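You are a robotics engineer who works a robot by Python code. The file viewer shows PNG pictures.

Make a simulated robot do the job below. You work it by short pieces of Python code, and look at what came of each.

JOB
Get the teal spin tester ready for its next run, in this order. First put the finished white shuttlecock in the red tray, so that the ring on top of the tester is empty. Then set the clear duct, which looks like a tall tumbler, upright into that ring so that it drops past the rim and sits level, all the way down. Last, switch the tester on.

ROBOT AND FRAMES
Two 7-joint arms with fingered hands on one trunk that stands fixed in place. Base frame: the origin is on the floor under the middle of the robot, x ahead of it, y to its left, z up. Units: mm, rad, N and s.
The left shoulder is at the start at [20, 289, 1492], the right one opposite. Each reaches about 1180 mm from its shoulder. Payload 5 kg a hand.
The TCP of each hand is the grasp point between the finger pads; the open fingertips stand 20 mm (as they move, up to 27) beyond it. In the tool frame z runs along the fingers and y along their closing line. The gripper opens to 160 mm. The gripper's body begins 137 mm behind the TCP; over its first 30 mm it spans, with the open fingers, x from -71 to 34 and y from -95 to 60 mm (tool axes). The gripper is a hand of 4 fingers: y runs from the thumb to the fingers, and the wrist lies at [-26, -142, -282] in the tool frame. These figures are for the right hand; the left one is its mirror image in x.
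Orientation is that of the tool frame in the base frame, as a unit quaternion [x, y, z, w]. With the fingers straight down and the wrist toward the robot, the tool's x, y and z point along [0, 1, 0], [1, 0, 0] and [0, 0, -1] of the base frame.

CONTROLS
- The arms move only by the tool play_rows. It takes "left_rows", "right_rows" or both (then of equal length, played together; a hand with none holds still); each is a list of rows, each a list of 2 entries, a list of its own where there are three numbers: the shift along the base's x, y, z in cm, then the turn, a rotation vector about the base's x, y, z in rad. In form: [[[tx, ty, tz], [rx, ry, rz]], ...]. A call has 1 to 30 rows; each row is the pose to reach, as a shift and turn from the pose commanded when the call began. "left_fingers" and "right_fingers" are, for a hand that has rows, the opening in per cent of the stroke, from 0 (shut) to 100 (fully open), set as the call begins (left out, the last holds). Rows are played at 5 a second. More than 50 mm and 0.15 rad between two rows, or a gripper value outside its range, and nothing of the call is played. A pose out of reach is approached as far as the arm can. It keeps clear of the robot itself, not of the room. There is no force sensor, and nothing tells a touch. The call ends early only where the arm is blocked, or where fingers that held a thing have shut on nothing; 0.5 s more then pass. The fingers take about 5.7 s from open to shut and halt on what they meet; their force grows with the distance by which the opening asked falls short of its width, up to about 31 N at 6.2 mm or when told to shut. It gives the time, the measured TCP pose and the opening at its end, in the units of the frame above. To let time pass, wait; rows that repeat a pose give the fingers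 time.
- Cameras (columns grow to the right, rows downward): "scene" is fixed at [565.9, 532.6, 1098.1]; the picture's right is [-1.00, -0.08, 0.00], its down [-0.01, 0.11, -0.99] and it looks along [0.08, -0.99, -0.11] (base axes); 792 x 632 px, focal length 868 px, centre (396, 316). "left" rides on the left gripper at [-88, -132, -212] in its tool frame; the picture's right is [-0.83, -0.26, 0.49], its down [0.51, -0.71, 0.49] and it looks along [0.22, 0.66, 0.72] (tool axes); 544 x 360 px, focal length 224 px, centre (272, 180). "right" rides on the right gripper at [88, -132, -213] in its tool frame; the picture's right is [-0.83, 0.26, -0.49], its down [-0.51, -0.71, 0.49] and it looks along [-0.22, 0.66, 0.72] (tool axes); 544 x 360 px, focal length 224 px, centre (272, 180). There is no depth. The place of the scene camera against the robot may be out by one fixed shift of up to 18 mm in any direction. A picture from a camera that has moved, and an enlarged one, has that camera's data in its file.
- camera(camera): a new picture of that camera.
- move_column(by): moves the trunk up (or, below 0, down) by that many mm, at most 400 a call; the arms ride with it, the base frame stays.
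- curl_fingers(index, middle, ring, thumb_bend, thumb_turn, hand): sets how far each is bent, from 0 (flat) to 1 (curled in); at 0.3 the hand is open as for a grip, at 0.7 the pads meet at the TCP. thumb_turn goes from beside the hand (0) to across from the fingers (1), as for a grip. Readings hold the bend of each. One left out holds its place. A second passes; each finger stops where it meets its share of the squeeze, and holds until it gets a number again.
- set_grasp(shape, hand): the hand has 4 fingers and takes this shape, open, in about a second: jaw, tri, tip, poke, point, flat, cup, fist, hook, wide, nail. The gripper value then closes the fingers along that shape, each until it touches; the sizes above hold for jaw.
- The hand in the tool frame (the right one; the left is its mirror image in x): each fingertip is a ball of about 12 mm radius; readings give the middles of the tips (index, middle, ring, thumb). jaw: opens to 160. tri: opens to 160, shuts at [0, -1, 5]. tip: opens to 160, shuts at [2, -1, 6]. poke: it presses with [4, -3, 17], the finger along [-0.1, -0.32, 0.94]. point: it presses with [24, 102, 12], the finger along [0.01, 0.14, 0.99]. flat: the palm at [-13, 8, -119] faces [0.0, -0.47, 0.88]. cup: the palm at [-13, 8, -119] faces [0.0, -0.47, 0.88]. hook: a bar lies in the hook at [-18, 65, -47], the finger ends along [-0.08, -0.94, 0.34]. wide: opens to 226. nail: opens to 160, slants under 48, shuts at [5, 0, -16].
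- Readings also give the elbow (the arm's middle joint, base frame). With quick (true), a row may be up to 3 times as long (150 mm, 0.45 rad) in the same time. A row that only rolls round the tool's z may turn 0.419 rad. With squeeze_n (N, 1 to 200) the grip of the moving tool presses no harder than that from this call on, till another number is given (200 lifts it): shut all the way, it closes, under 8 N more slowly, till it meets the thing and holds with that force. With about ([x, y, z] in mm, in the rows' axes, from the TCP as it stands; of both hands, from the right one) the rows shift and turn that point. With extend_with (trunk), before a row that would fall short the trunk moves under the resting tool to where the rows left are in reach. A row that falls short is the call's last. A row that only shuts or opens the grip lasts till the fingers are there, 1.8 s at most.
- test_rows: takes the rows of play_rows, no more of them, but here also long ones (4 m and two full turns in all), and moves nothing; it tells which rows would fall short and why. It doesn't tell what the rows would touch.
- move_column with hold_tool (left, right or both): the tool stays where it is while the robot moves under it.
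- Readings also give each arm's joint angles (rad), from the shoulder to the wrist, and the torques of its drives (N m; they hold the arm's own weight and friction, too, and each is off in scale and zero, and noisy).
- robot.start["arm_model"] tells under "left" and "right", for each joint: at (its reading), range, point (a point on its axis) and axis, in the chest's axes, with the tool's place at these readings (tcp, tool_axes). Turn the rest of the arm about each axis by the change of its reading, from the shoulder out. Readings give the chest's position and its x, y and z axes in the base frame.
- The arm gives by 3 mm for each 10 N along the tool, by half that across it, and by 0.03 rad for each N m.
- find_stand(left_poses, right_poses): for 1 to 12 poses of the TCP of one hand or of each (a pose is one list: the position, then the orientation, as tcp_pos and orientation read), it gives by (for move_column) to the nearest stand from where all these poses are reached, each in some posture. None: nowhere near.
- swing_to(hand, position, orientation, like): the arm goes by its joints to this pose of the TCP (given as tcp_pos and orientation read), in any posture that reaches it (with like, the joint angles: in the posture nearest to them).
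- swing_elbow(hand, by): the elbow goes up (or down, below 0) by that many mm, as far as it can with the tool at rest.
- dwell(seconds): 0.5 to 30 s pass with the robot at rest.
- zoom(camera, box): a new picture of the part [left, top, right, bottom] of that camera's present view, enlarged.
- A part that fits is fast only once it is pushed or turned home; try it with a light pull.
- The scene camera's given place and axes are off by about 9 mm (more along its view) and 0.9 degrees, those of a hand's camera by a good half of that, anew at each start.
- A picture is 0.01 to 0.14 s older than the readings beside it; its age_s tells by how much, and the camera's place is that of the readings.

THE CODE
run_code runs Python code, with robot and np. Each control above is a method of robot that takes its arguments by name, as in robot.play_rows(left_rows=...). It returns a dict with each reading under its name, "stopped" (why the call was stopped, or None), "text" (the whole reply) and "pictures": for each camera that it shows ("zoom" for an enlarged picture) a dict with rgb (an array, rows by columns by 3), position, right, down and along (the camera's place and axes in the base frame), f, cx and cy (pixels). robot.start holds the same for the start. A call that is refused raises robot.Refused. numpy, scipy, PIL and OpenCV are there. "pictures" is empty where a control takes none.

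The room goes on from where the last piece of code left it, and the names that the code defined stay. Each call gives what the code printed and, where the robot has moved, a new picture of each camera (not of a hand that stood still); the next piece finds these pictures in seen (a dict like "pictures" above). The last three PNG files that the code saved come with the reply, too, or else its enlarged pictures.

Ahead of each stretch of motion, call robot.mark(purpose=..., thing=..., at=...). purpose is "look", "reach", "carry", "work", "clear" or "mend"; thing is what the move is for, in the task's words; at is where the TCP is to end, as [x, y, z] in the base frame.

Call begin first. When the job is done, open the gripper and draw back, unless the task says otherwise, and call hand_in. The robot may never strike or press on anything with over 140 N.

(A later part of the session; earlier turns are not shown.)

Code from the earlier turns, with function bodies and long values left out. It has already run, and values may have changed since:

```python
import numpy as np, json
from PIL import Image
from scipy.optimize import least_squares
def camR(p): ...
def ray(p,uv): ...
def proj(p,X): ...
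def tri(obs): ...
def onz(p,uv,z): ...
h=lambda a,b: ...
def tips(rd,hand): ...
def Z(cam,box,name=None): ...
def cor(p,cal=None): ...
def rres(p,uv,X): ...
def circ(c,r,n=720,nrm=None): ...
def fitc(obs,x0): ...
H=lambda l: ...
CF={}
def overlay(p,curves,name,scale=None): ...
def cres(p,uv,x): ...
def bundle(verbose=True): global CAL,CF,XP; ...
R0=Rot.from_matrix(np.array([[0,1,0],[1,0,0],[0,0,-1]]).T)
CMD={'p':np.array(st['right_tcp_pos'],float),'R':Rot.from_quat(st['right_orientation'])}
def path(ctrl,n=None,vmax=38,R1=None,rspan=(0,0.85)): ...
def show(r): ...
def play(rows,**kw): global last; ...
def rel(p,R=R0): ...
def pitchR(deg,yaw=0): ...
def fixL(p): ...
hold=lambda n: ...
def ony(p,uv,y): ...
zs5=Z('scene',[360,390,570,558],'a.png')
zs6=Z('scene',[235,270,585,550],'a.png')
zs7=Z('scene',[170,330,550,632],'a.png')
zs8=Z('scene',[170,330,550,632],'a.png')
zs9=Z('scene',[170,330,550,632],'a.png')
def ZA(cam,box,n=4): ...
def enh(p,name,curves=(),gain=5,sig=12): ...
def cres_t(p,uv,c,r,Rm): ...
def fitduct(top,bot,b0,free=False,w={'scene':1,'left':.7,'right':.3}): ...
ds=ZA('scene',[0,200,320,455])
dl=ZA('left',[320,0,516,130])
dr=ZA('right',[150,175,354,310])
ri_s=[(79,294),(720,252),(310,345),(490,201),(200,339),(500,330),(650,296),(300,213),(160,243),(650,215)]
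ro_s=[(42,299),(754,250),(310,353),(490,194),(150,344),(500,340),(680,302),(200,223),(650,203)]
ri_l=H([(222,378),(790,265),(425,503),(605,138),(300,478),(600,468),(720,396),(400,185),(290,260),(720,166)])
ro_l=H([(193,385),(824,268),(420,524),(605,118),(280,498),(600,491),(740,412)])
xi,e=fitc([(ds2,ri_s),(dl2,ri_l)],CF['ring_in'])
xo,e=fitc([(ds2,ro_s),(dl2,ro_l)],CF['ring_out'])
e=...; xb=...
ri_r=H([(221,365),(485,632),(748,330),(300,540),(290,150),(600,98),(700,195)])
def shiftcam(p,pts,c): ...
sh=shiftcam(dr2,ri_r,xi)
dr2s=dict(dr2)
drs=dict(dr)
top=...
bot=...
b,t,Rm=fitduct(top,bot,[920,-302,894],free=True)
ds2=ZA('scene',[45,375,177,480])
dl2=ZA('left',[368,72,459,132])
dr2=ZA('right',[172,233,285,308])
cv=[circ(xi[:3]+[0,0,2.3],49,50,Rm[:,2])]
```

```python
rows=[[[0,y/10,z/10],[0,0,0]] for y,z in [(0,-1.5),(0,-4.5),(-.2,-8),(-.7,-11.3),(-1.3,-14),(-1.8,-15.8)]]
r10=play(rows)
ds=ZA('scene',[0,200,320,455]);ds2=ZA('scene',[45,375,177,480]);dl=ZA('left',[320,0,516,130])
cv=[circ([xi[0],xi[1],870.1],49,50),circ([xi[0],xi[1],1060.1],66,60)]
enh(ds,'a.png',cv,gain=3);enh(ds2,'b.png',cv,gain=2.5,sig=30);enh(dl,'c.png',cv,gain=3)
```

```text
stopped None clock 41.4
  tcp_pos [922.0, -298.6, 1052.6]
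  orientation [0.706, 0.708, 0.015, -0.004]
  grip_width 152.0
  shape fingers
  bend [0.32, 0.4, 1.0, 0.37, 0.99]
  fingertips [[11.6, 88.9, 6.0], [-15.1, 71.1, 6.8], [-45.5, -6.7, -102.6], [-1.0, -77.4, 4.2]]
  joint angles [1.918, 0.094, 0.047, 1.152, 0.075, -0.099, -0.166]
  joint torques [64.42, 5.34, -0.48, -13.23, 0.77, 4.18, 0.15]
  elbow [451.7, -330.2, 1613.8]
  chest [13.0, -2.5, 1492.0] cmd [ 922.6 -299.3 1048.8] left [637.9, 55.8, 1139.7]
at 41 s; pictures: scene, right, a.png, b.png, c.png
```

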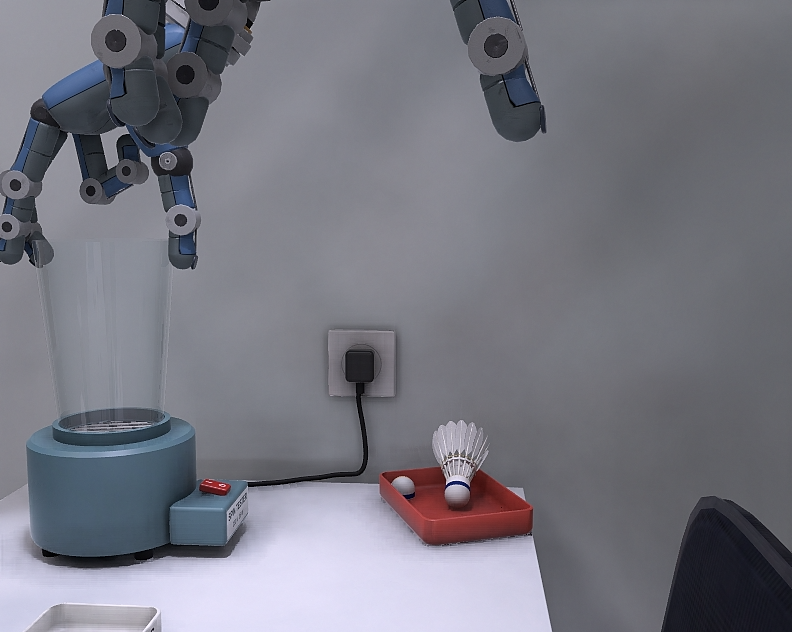

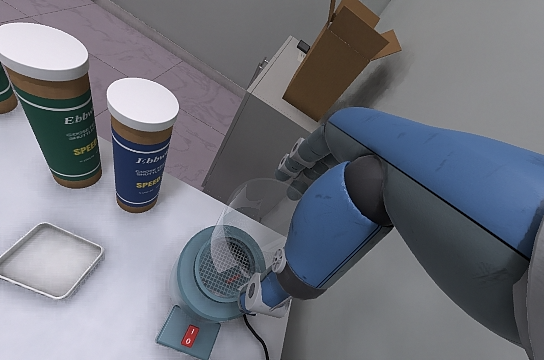

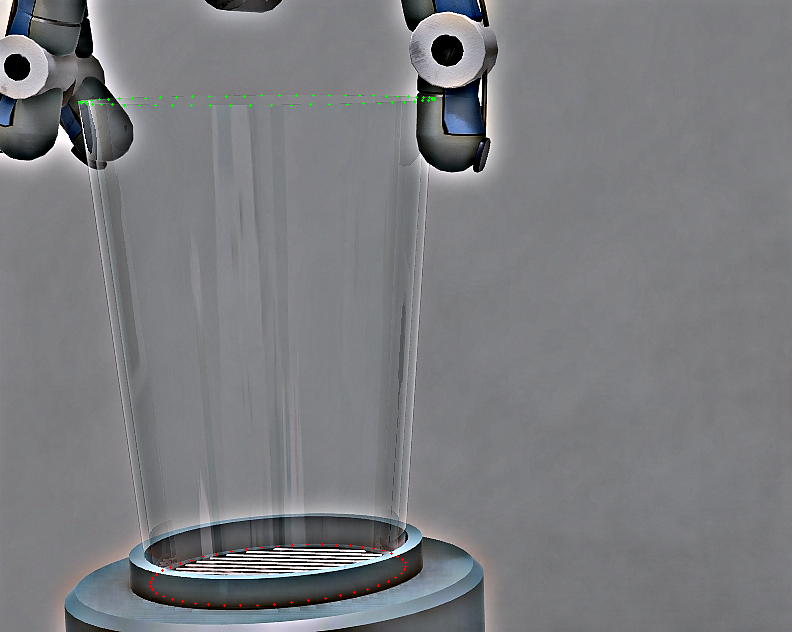

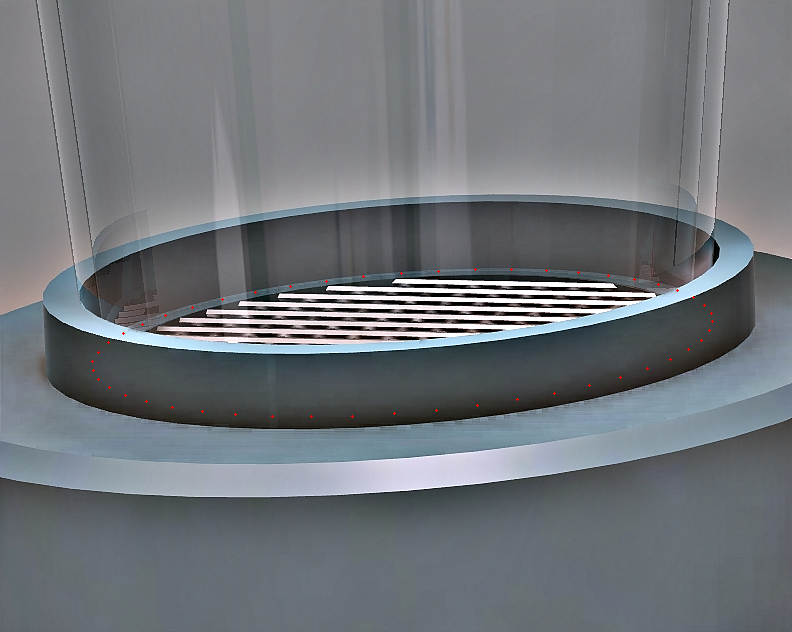

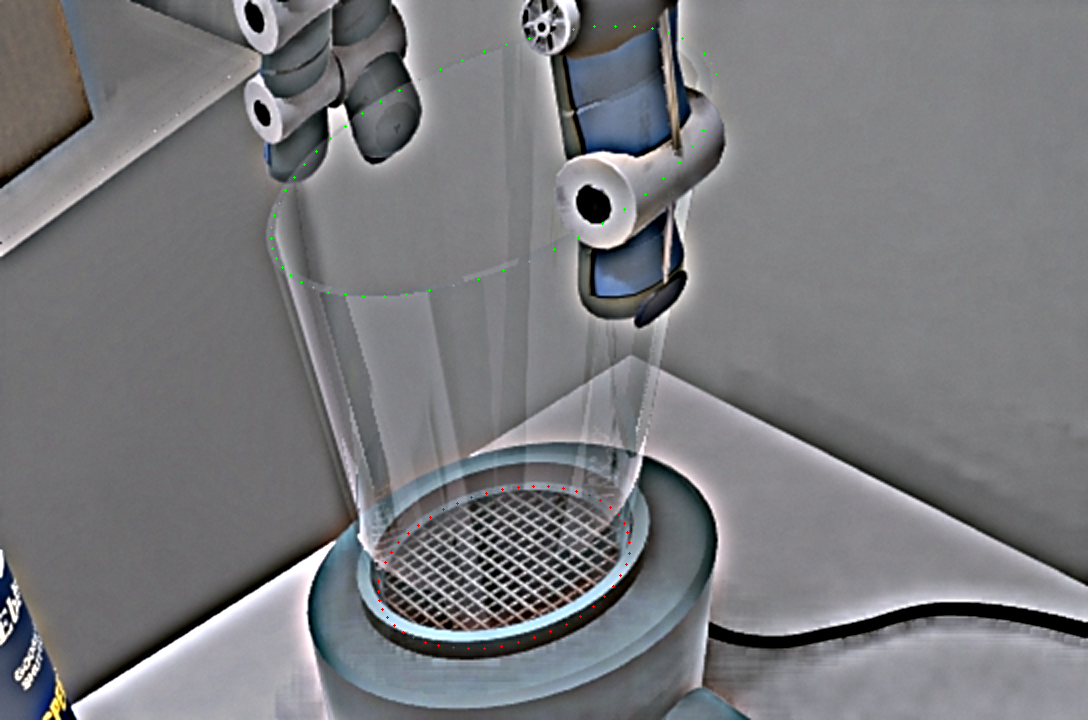

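```python
robot.mark(purpose='clear',thing='clear duct',at=[712,-324,1075])
r=robot.curl_fingers(middle=0.29,thumb_bend=0.29,hand='right');show(r)
ft=np.array(r['right_fingertips'])
if ft[1,1]>84 and ft[3,1]<-86:
    r11=play(path([[922,-299.3,1125],[760,-320,1120],[712,-324,1075]],R1=R0,vmax=32))
ds=ZA('scene',[0,200,320,455]);dl=ZA('left',[320,0,516,130])
enh(ds,'a.png',cv,gain=3);enh(dl,'c.png',cv,gain=3)
```

```text
stopped None clock 42.9
  tcp_pos [920.9, -298.1, 1050.4]
  orientation [0.707, 0.708, 0.015, -0.004]
  grip_width 160.8
  shape fingers
  bend [0.36, 0.3, 1.0, 0.34, 0.99]
  fingertips [[11.1, 80.9, 7.7], [-17.0, 93.9, 6.1], [-45.5, -6.7, -102.6], [-5.0, -93.3, 1.8]]
  joint angles [1.918, 0.094, 0.047, 1.154, 0.075, -0.098, -0.168]
  joint torques [66.95, 5.79, -0.47, -13.63, 0.73, 4.78, 0.17]
  elbow [448.2, -330.3, 1611.4]
  chest [13.2, -2.6, 1492.0] cmd [ 922.6 -299.3 1048.8] left [638.0, 55.7, 1139.7]
stopped None clock 46.3
  tcp_pos [708.9, -325.0, 1078.7]
  orientation [0.708, 0.706, 0.0, 0.001]
  grip_width 149.2
  shape fingers
  bend [0.42, 0.28, 1.0, 0.33, 0.98]
  fingertips [[10.9, 67.2, 7.0], [-18.8, 97.0, 3.9], [-45.5, -6.7, -102.6], [-3.2, -95.3, 2.9]]
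  joint angles [2.25, 0.169, -0.002, 1.913, 0.021, 0.319, -0.188]
  joint torques [51.04, 2.48, 0.09, -7.78, 0.59, 4.39, 0.11]
  elbow [383.2, -365.6, 1741.4]
  chest [11.3, -3.1, 1491.4] cmd [ 712. -324. 1075.] left [637.9, 55.8, 1139.6]
at 46 s; pictures: scene, right, a.png, c.png
```

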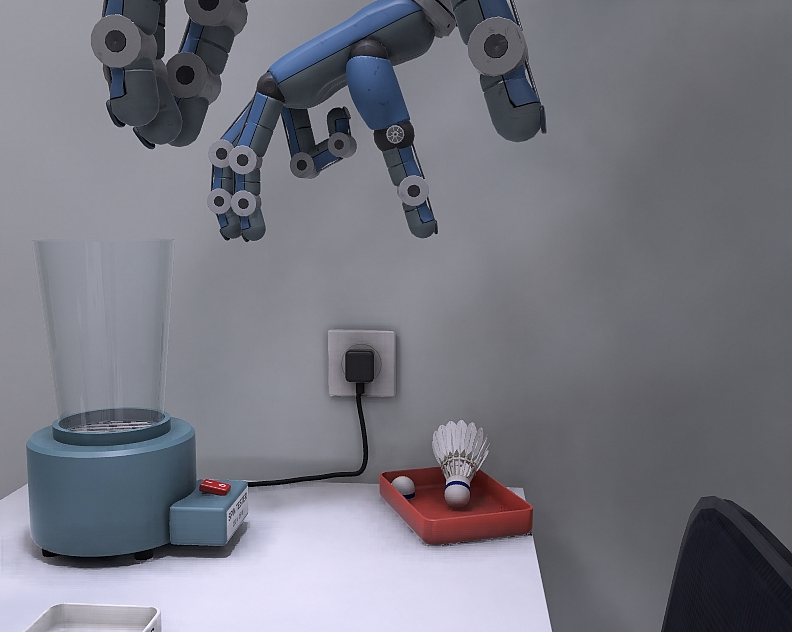

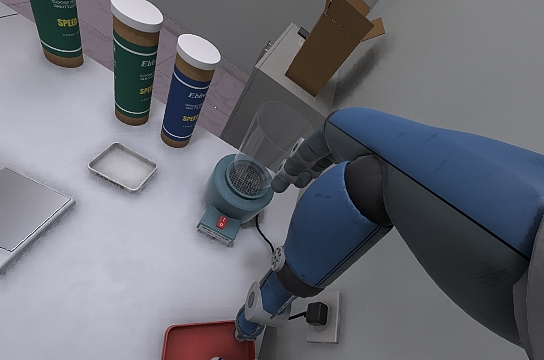

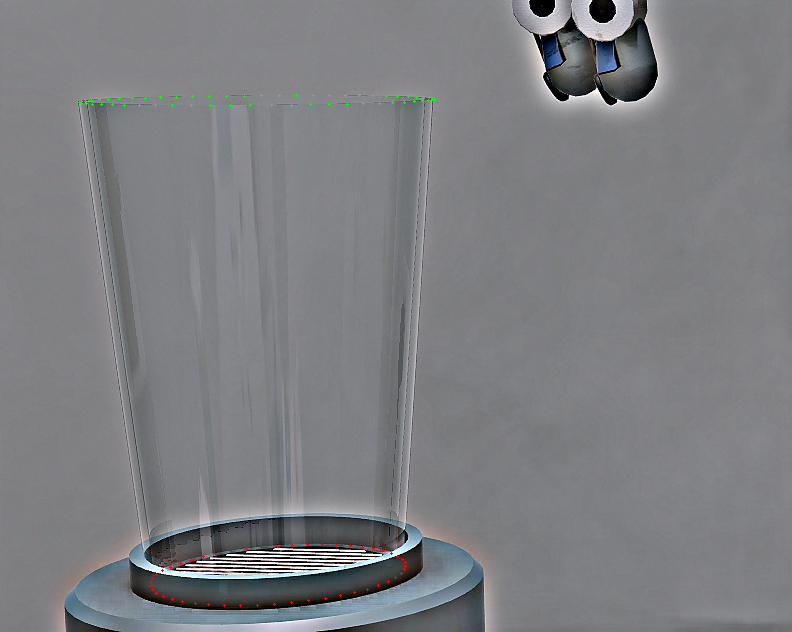

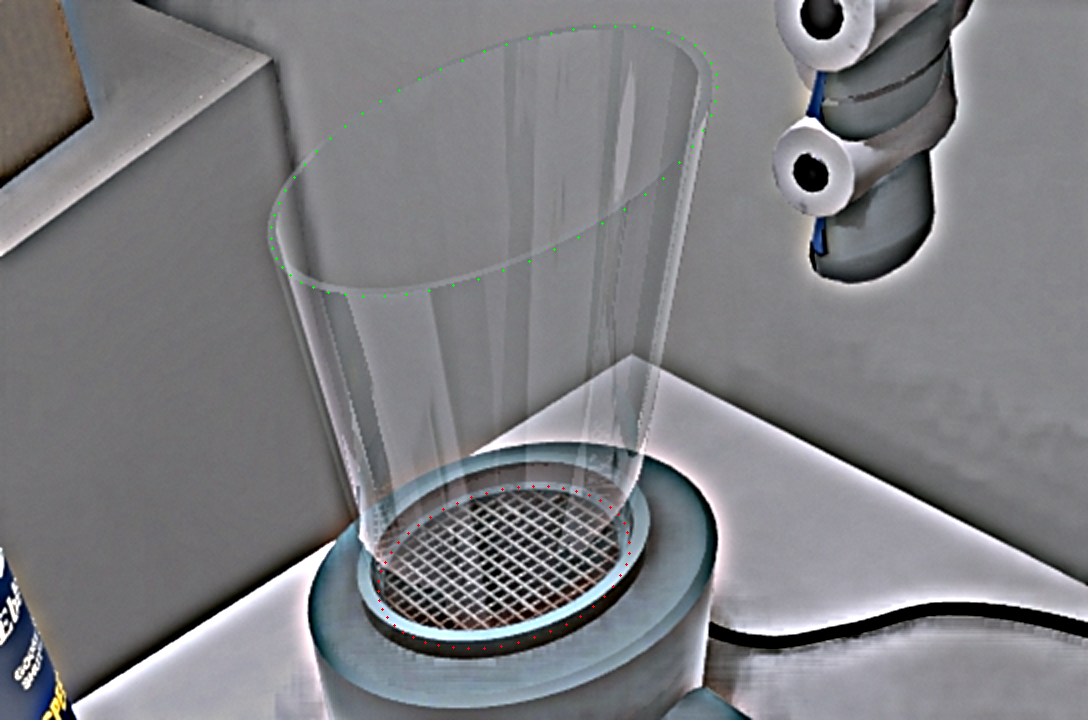

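```python
robot.mark(purpose='reach',thing='tester switch',at=[723,-324.5,845])
r=robot.set_grasp(shape='point',hand='right');show(r)
ft=np.array(r['right_fingertips'])[0]
tgt=np.array([821.5,-300.5,846])-R0.apply([24,100.5,0]);print(tgt)
if abs(ft[1]-100.5)<6 and ft[2]<6:
    r12=play(path([tgt],vmax=30),squeeze_n=200)
ps=Z('scene',[160,410,292,515],'a.png');pl=fixL(Z('left',[390,90,496,160],'b.png'));pr=Z('right',[200,110,351,210],'c.png')
print(tips(last,'right').round(1))
```

```text
stopped None clock 47.9
  tcp_pos [708.5, -324.7, 1078.6]
  orientation [0.708, 0.706, -0.002, 0.001]
  grip_width 0.2
  shape point
  bend [0.25, 0.99, 0.98, 0.98, 0.59]
  fingertips [[24.3, 106.3, -2.9], [-17.2, -12.1, -87.1], [-46.4, -14.9, -94.3], [30.6, 51.6, -42.7]]
  joint angles [2.251, 0.164, -0.003, 1.911, 0.024, 0.314, -0.188]
  joint torques [50.96, 3.87, 0.39, -7.14, 0.48, 4.46, 0.19]
  elbow [385.4, -362.5, 1743.3]
  chest [11.2, -3.1, 1491.4] cmd [ 712. -324. 1075.] left [637.8, 55.8, 1139.7]
[ 721.  -324.5  846. ]
stopped None clock 51.7
  tcp_pos [720.3, -324.2, 846.8]
  orientation [0.708, 0.706, -0.001, 0.0]
  grip_width 153.5
  shape point
  bend [0.28, 1.0, 1.0, 0.99, 0.87]
  fingertips [[24.4, 99.7, 0.7], [-16.7, -10.6, -90.0], [-45.1, -15.3, -97.3], [28.3, 47.4, -42.2]]
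  joint angles [1.745, 0.206, 0.091, 1.574, -0.026, 0.471, -0.201]
  joint torques [56.93, 5.14, 1.34, -3.84, 0.37, 4.67, 0.17]
  elbow [459.5, -379.5, 1532.4]
  chest [11.2, -2.9, 1490.9] cmd [ 721.  -324.5  846. ] left [638.0, 55.6, 1139.6]
[[ 820.1 -300.1  845.9]
 [ 709.8 -340.7  936.8]
 [ 705.  -369.1  944.2]
 [ 767.8 -296.   888.9]]
at 52 s; pictures: scene, right, a.png, b.png, c.png
```

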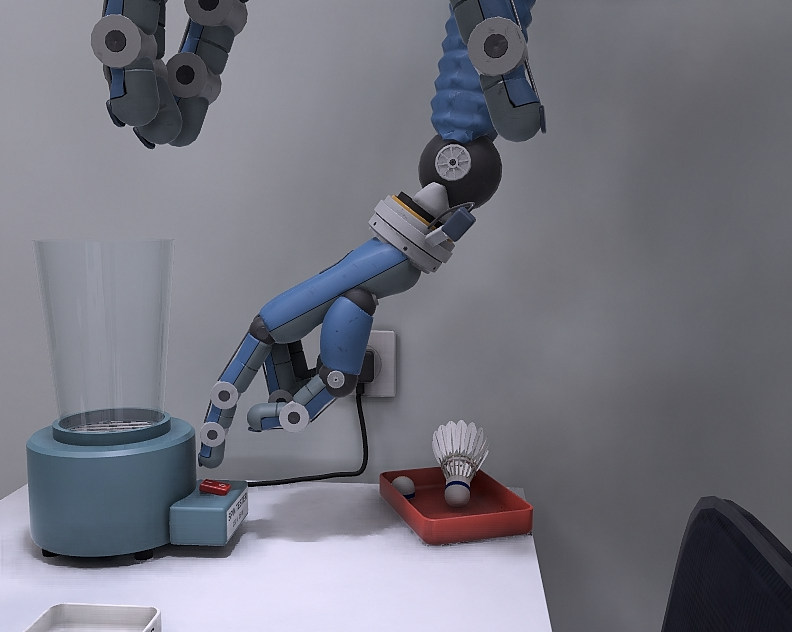

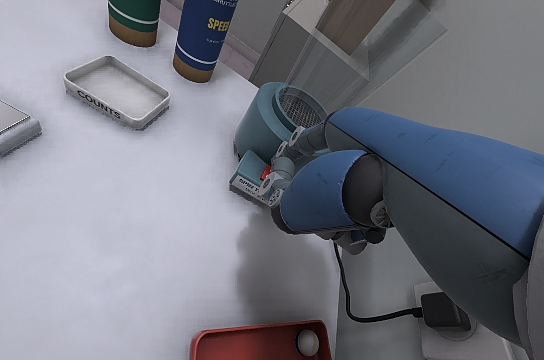

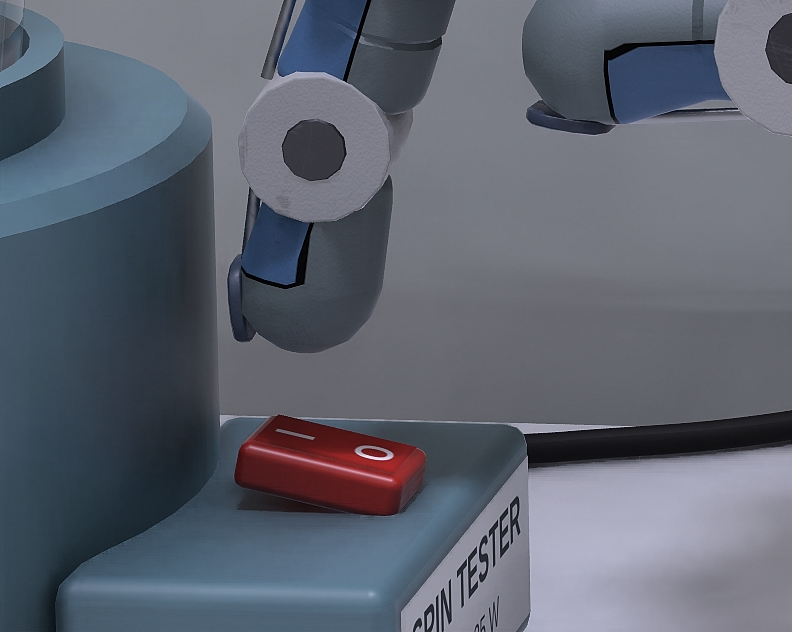

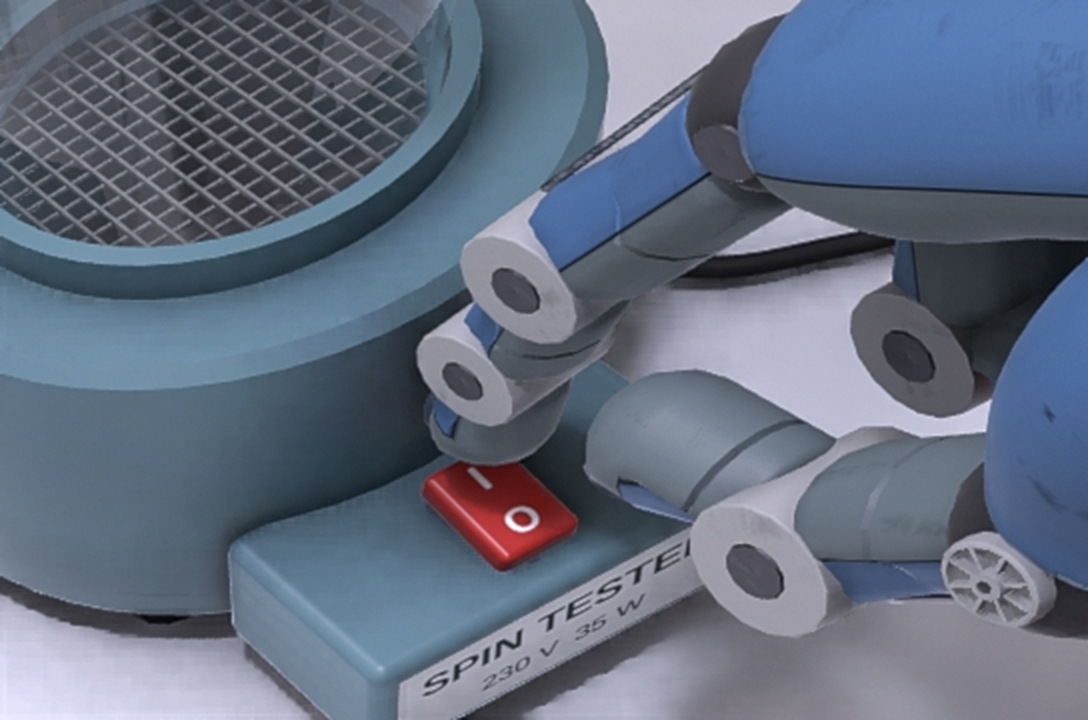

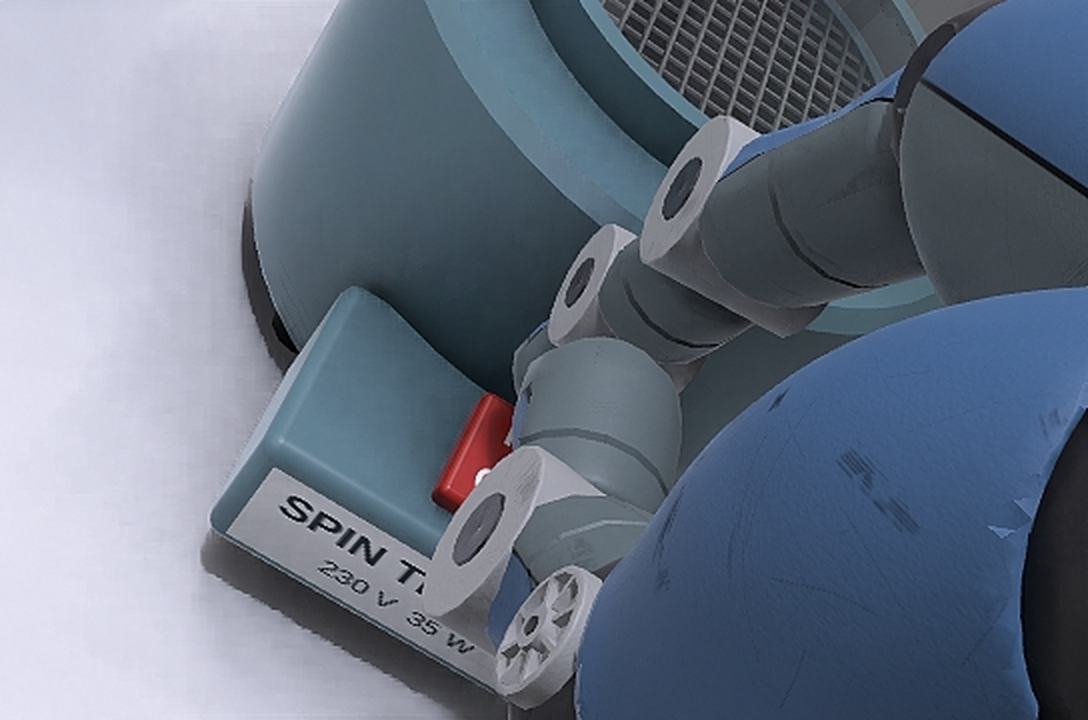

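```python
tipc,e=tri([(cor(ps),(310,282)),(cor(pl),h(493,410))]);print(tipc,e,tri([(cor(ps),(295,434)),(cor(pl),h(480,478))]))
robot.mark(purpose='work',thing='tester switch',at=[723.5,-324.5,827.5])
d=np.array([825,-300.7,827.7])-tipc;print(d)
assert abs(d[0])<5 and abs(d[1])<4 and -21<d[2]<-16
rows=[[[d[0]*a/10,d[1]*a/10,d[2]*b/10],[0,0,0]] for a,b in [(.3,.15),(.75,.42),(1,.66),(1,.82),(1,.93),(1,1)]]
r13=play(rows)
ps2=Z('scene',[160,410,292,515],'a.png');pl2=fixL(Z('left',[390,90,496,160],'b.png'))
```

```text
[ 822.4161185  -300.9733601   846.63015712] [0.9, 0.9] (array([ 825.08637373, -300.84465212,  820.46474429]), [0.3, 0.3])
[  2.5838815    0.2733601  -18.93015712]
stopped None clock 53.8
  tcp_pos [721.9, -324.2, 830.2]
  orientation [0.707, 0.707, 0.003, 0.001]
  grip_width 153.5
  shape point
  bend [0.28, 1.0, 1.0, 0.99, 0.87]
  fingertips [[24.4, 99.7, 0.7], [-16.7, -10.6, -90.0], [-45.1, -15.3, -97.3], [28.3, 47.4, -42.2]]
  joint angles [1.705, 0.208, 0.099, 1.536, -0.035, 0.478, -0.197]
  joint torques [53.81, 5.95, 1.39, -4.04, 0.37, 3.99, 0.12]
  elbow [461.3, -376.4, 1516.3]
  chest [10.9, -2.8, 1491.0] cmd [ 723.6 -324.2  827.1] left [637.9, 55.8, 1139.7]
at 54 s; pictures: scene, right, a.png, b.png
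```

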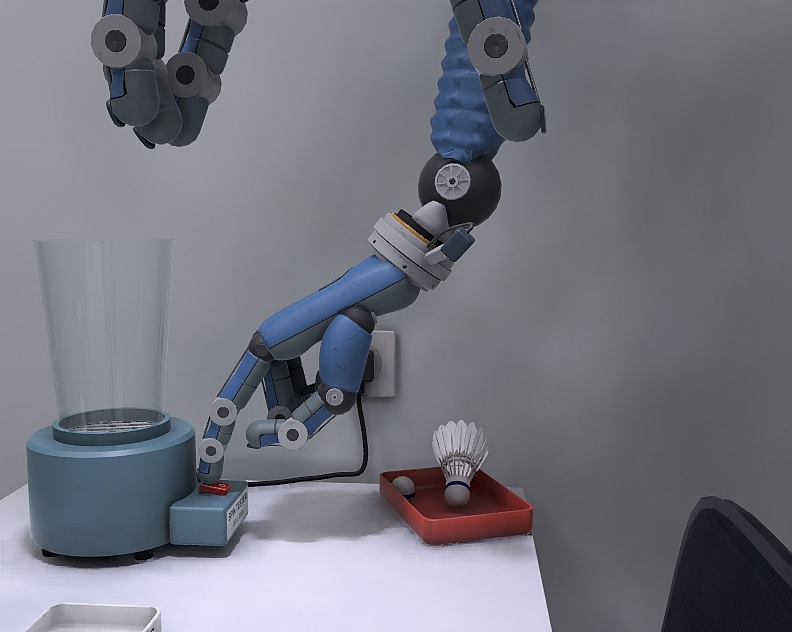

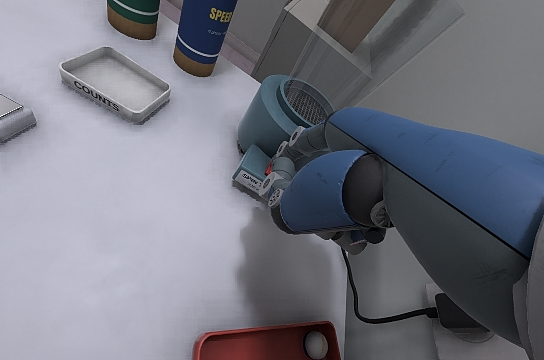

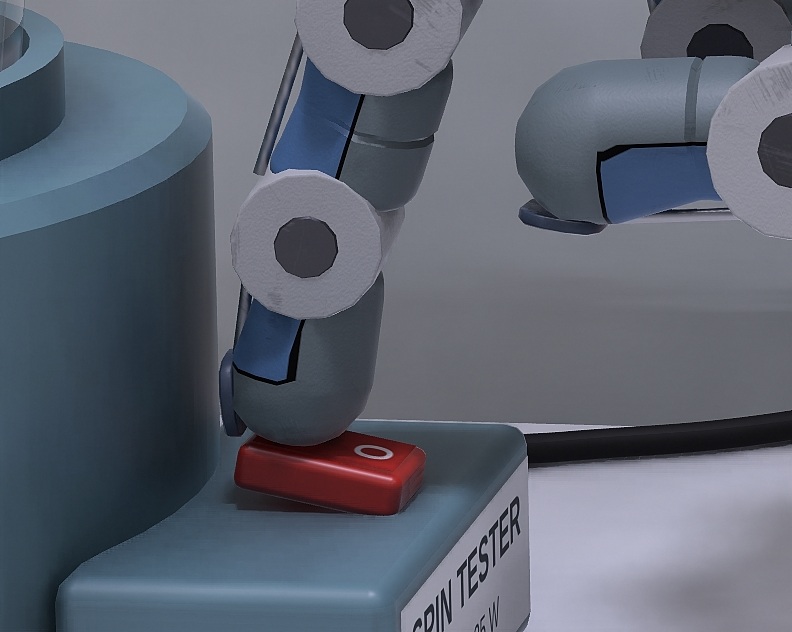

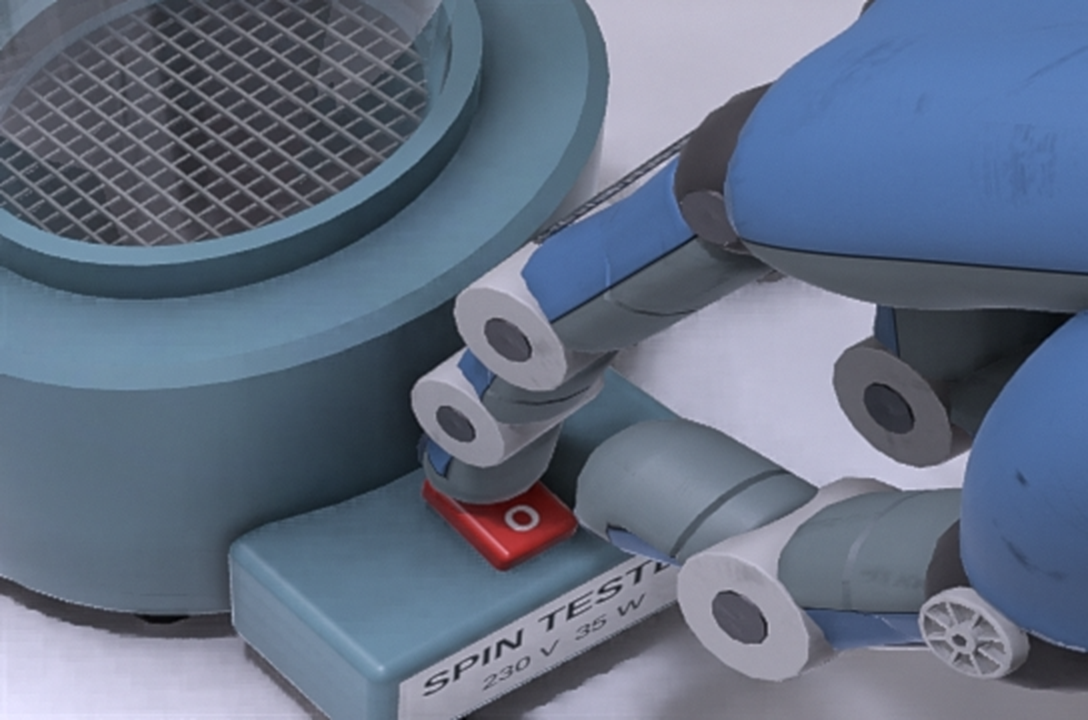

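```python
r14=play(path([CMD['p']+[0.3,0,-4.2]],n=3))
ps2=Z('scene',[160,410,292,515],'a.png');pl2=fixL(Z('left',[390,90,496,160],'b.png'))
```

```text
stopped None clock 54.6
  tcp_pos [722.9, -323.8, 825.6]
  orientation [0.708, 0.706, 0.004, 0.002]
  grip_width 0.1
  shape point
  bend [0.27, 1.0, 1.0, 0.99, 0.87]
  fingertips [[23.6, 102.0, -0.8], [-16.7, -10.6, -90.0], [-45.1, -15.3, -97.3], [28.3, 47.4, -42.2]]
  joint angles [1.695, 0.209, 0.101, 1.529, -0.038, 0.483, -0.195]
  joint torques [51.38, 6.05, 0.7, -2.62, 0.32, 3.04, 0.05]
  elbow [461.5, -379.3, 1511.5]
  chest [11.1, -2.8, 1491.0] cmd [ 723.9 -324.2  822.9] left [638.2, 55.7, 1139.5]
at 56 s; pictures: scene, right, a.png, b.png
```

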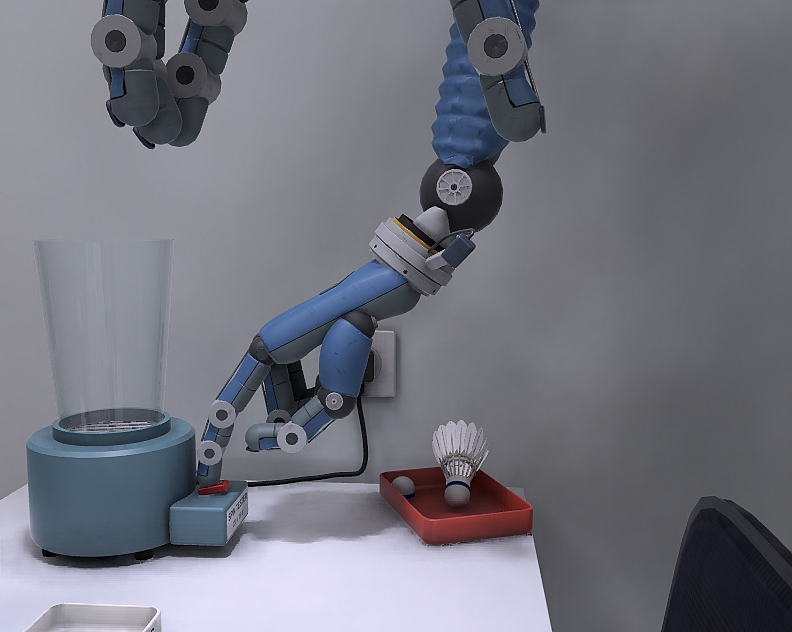

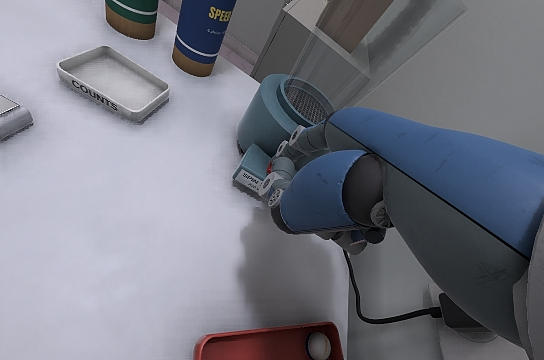

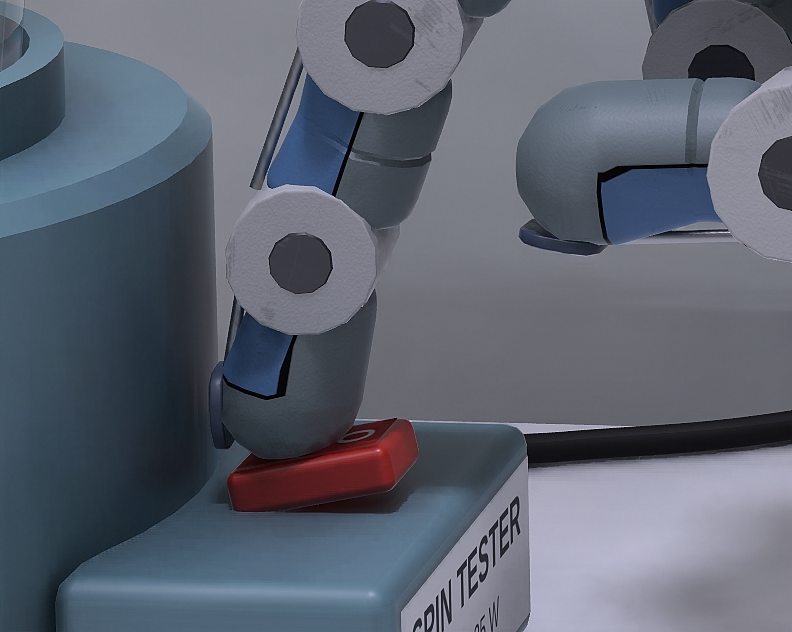

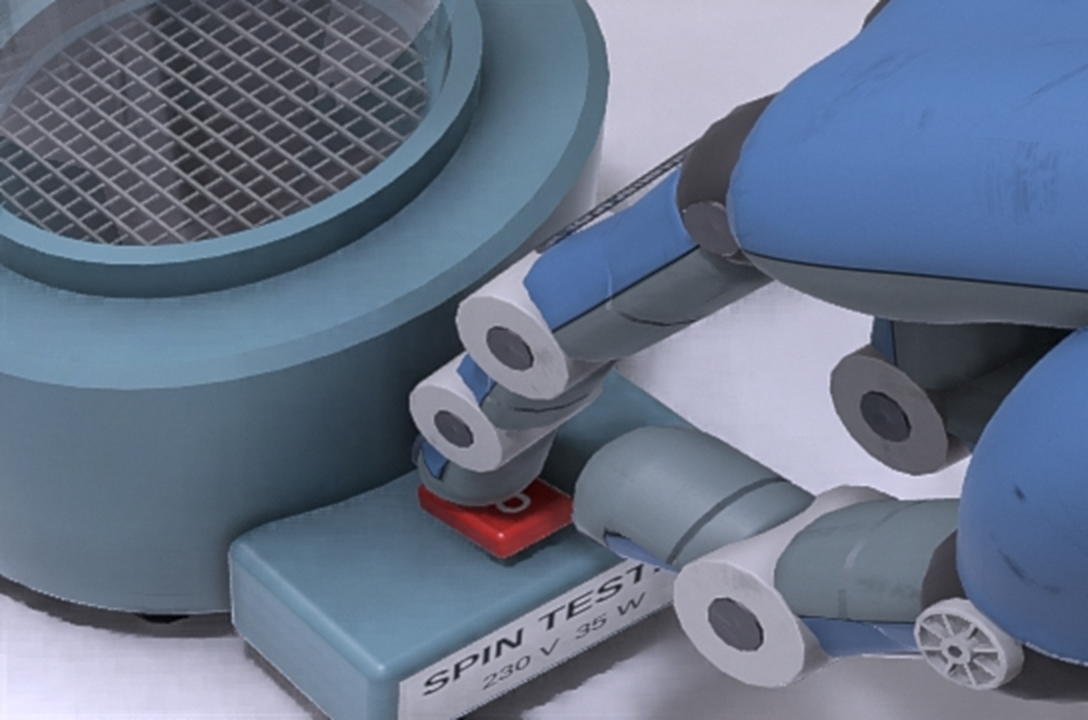

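```python
robot.mark(purpose='clear',thing='tester switch',at=[600,-325,1030])
r15=play(path([[722,-324.2,940],[600,-325,1030]],vmax=32))
r=robot.set_grasp(shape='jaw',hand='right');show(r)
fs=ZA('scene',[0,220,440,571],n=1);enh(fs,'a.png',cv,gain=2)
f2=Z('scene',[360,395,560,555],'b.png')
f3=Z('right',[110,90,400,360],'c.png')
```

```text
stopped None clock 59.9
  tcp_pos [597.5, -325.1, 1030.7]
  orientation [0.707, 0.707, 0.0, 0.0]
  grip_width 153.6
  shape point
  bend [0.28, 1.0, 1.0, 0.99, 0.87]
  fingertips [[24.7, 99.7, -0.6], [-16.7, -10.6, -90.0], [-45.1, -15.3, -97.3], [28.3, 47.4, -42.2]]
  joint angles [2.218, 0.23, -0.01, 2.173, -0.017, 0.607, -0.216]
  joint torques [46.57, 1.85, 0.53, -1.77, 0.21, 4.37, 0.2]
  elbow [386.0, -393.9, 1725.7]
  chest [11.2, -3.5, 1490.2] cmd [ 600. -325. 1030.] left [638.0, 55.7, 1139.6]
stopped None clock 61.1
  tcp_pos [597.9, -325.1, 1030.6]
  orientation [0.707, 0.707, 0.0, 0.0]
  grip_width 143.3
  shape jaw
  bend [0.31, 0.38, 0.37, 0.33, 0.97]
  fingertips [[10.5, 90.0, 4.6], [-18.5, 77.3, 6.9], [-48.4, 76.1, 1.7], [3.7, -83.1, 5.8]]
  joint angles [2.218, 0.232, -0.01, 2.171, -0.019, 0.607, -0.216]
  joint torques [46.43, 1.8, 1.04, -2.06, 0.29, 4.65, 0.09]
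  elbow [386.0, -393.9, 1725.7]
  chest [11.4, -3.6, 1490.2] cmd [ 600. -325. 1030.] left [638.1, 55.6, 1139.6]
at 63 s; pictures: scene, right, a.png, b.png, c.png
```

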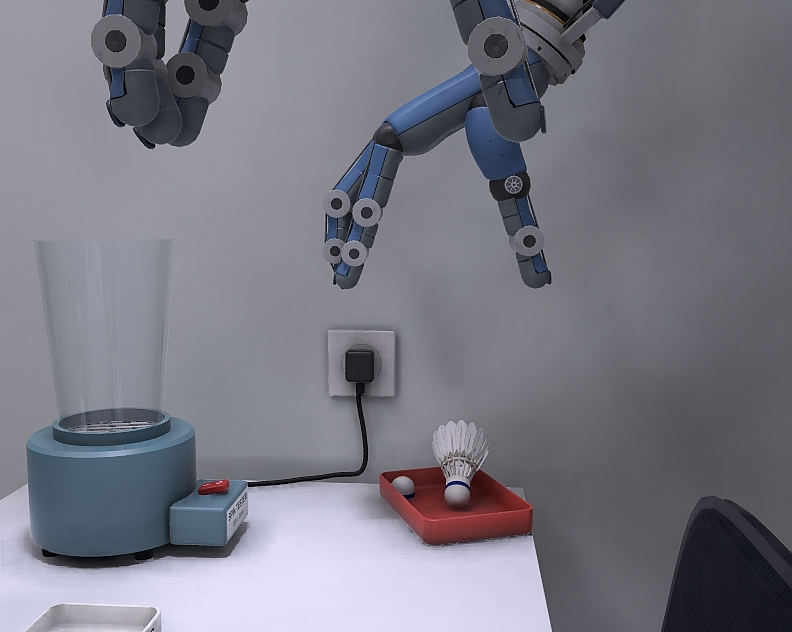

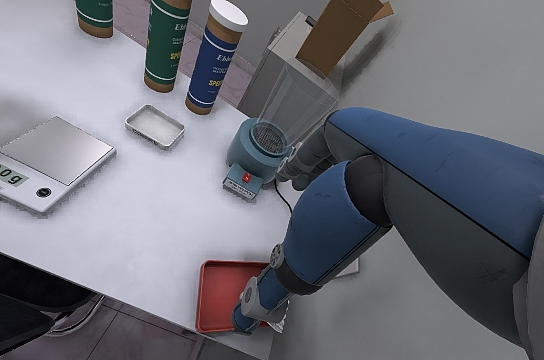

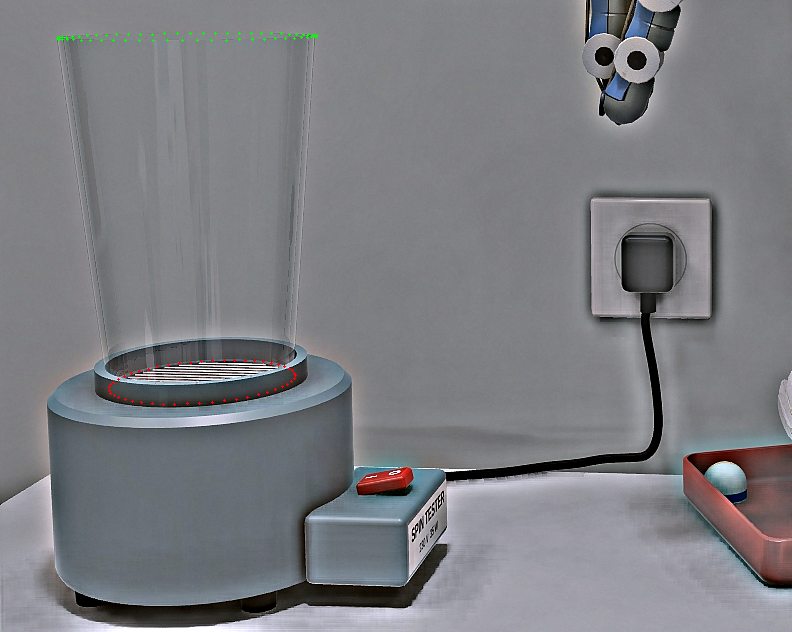

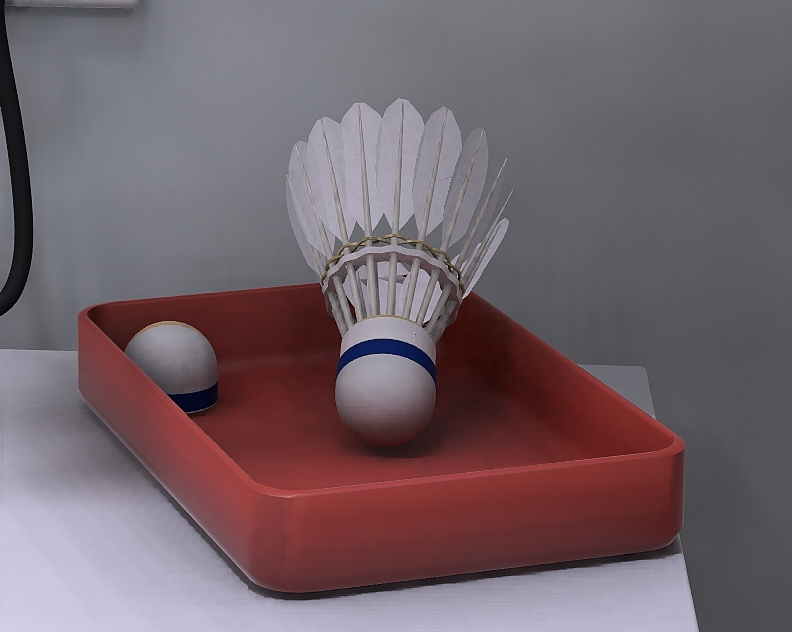

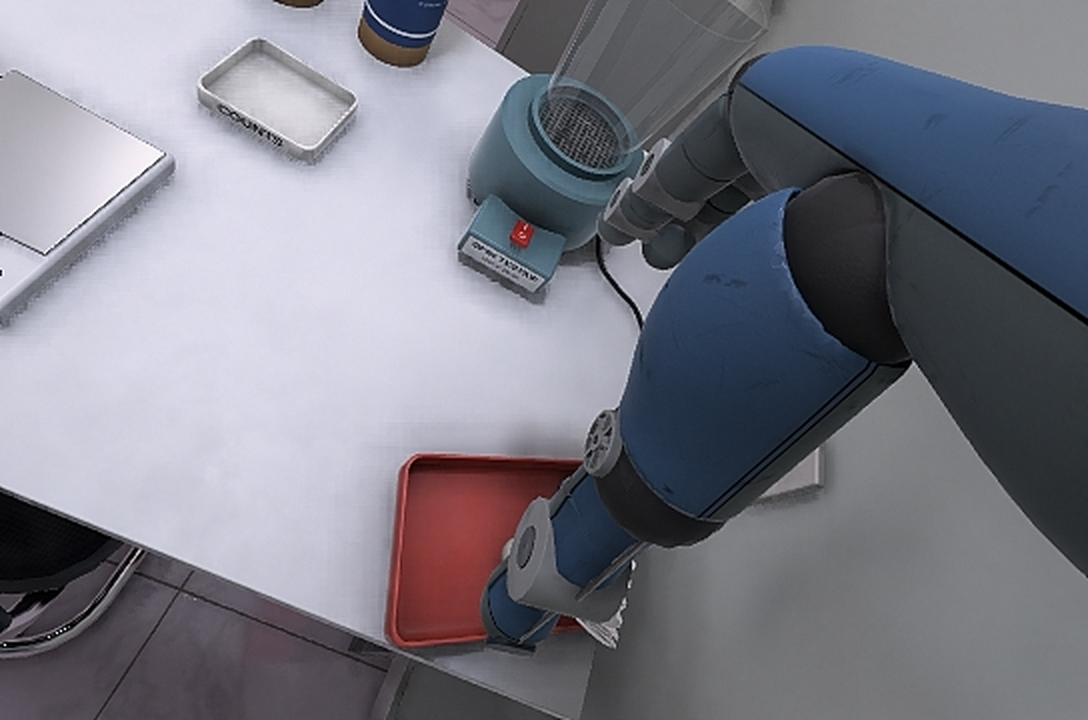

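```python
import time
ims=[]
for i in range(3):
    rr=robot.zoom(camera='scene',box=[400,410,532,515]);p=rr['pictures']['zoom'];p['cam']='scene';ims.append(p);print(rr['text'][:120]);time.sleep(1)
Image.fromarray(np.hstack([p['rgb'][:,150:600] for p in ims]).astype('uint8')).save('a.png')
f4=Z('right',[190,250,356,360],'b.png')
def crop(p):
    u=proj(cor(p),[[580,-450,805]])[0];s=p['f']/1000*60
    return np.array(Image.fromarray(p['rgb'].astype('uint8')).crop((int(u[0]-s*.7),int(u[1]-s),int(u[0]+s*.7),int(u[1]+s))).resize((280,400),Image.LANCZOS))
Image.fromarray(np.vstack([np.hstack([crop(p) for p in (zs5,zs6,zs7,zs8)]),np.hstack([crop(p) for p in (zs9,f2,ims[0],ims[2])])])).save('c.png')
print(onz(cor(f2),(386,397),777.2))
```

```text
6.00 times; it has an f, cx and cy of its own
6.00 times; it has an f, cx and cy of its own
6.00 times; it has an f, cx and cy of its own
[ 579.03138164 -408.92539926  777.2       ]
at 70 s; pictures: a.png, b.png, c.png
```

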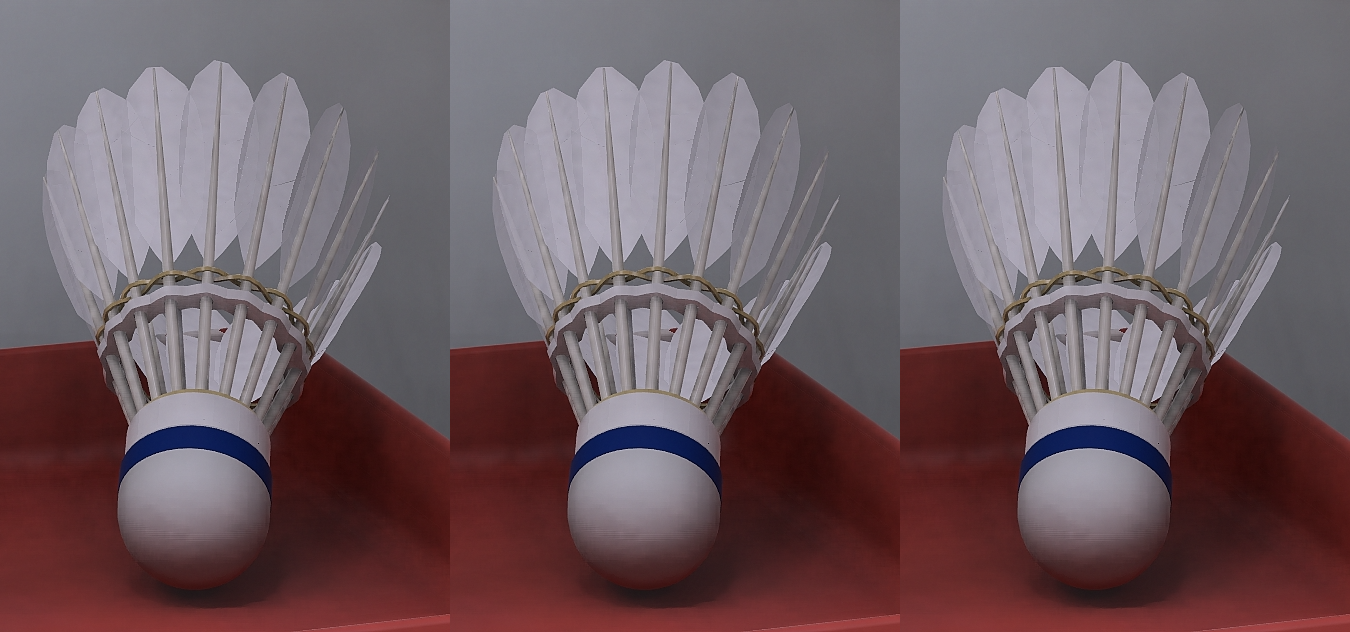

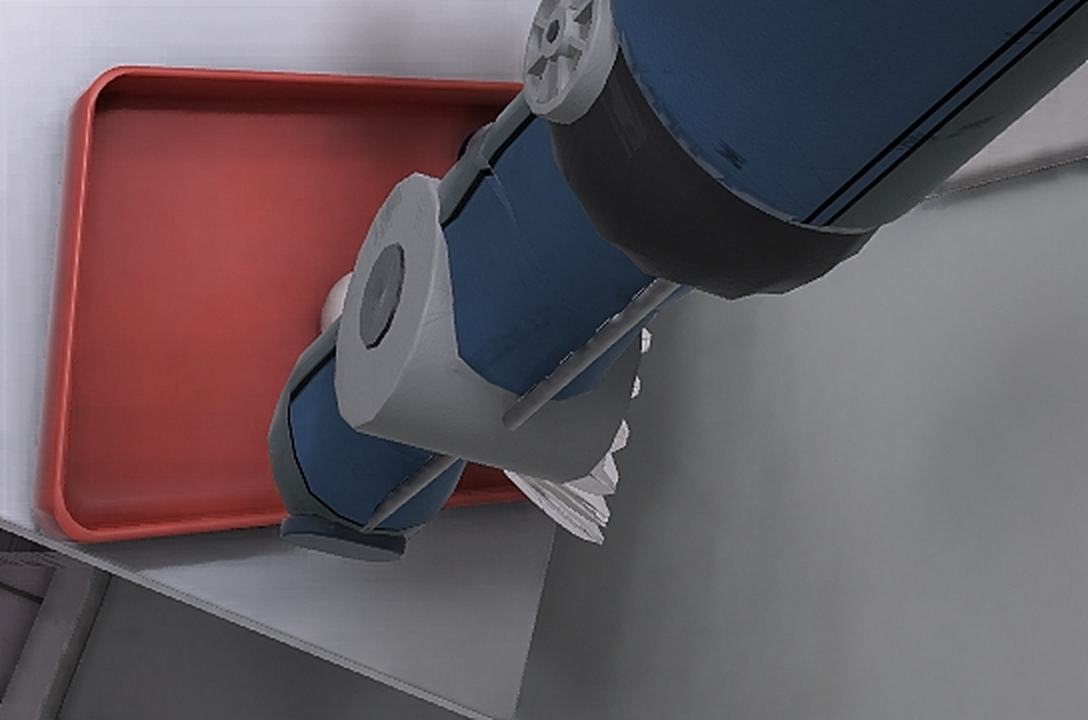

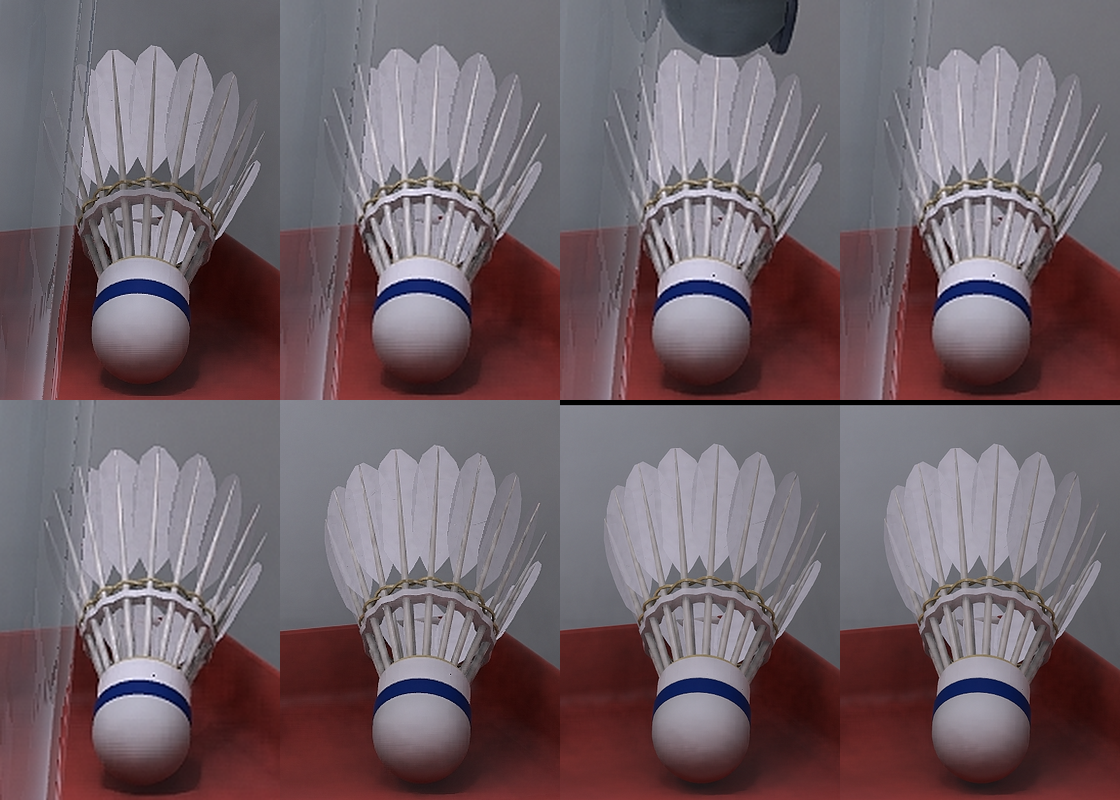

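```python
a=Z('right',[235,115,305,161]);time.sleep(.4);b_=Z('right',[235,115,305,161]);time.sleep(.3);c_=Z('right',[235,115,305,161])
Image.fromarray(np.hstack([np.clip(p['rgb'].astype(float)*1.7,0,255) for p in (a,b_,c_)]).astype('uint8')).save('a.png')
Z('scene',[160,440,292,545],'b.png');
```

```text
at 75 s; pictures: a.png, b.png
```

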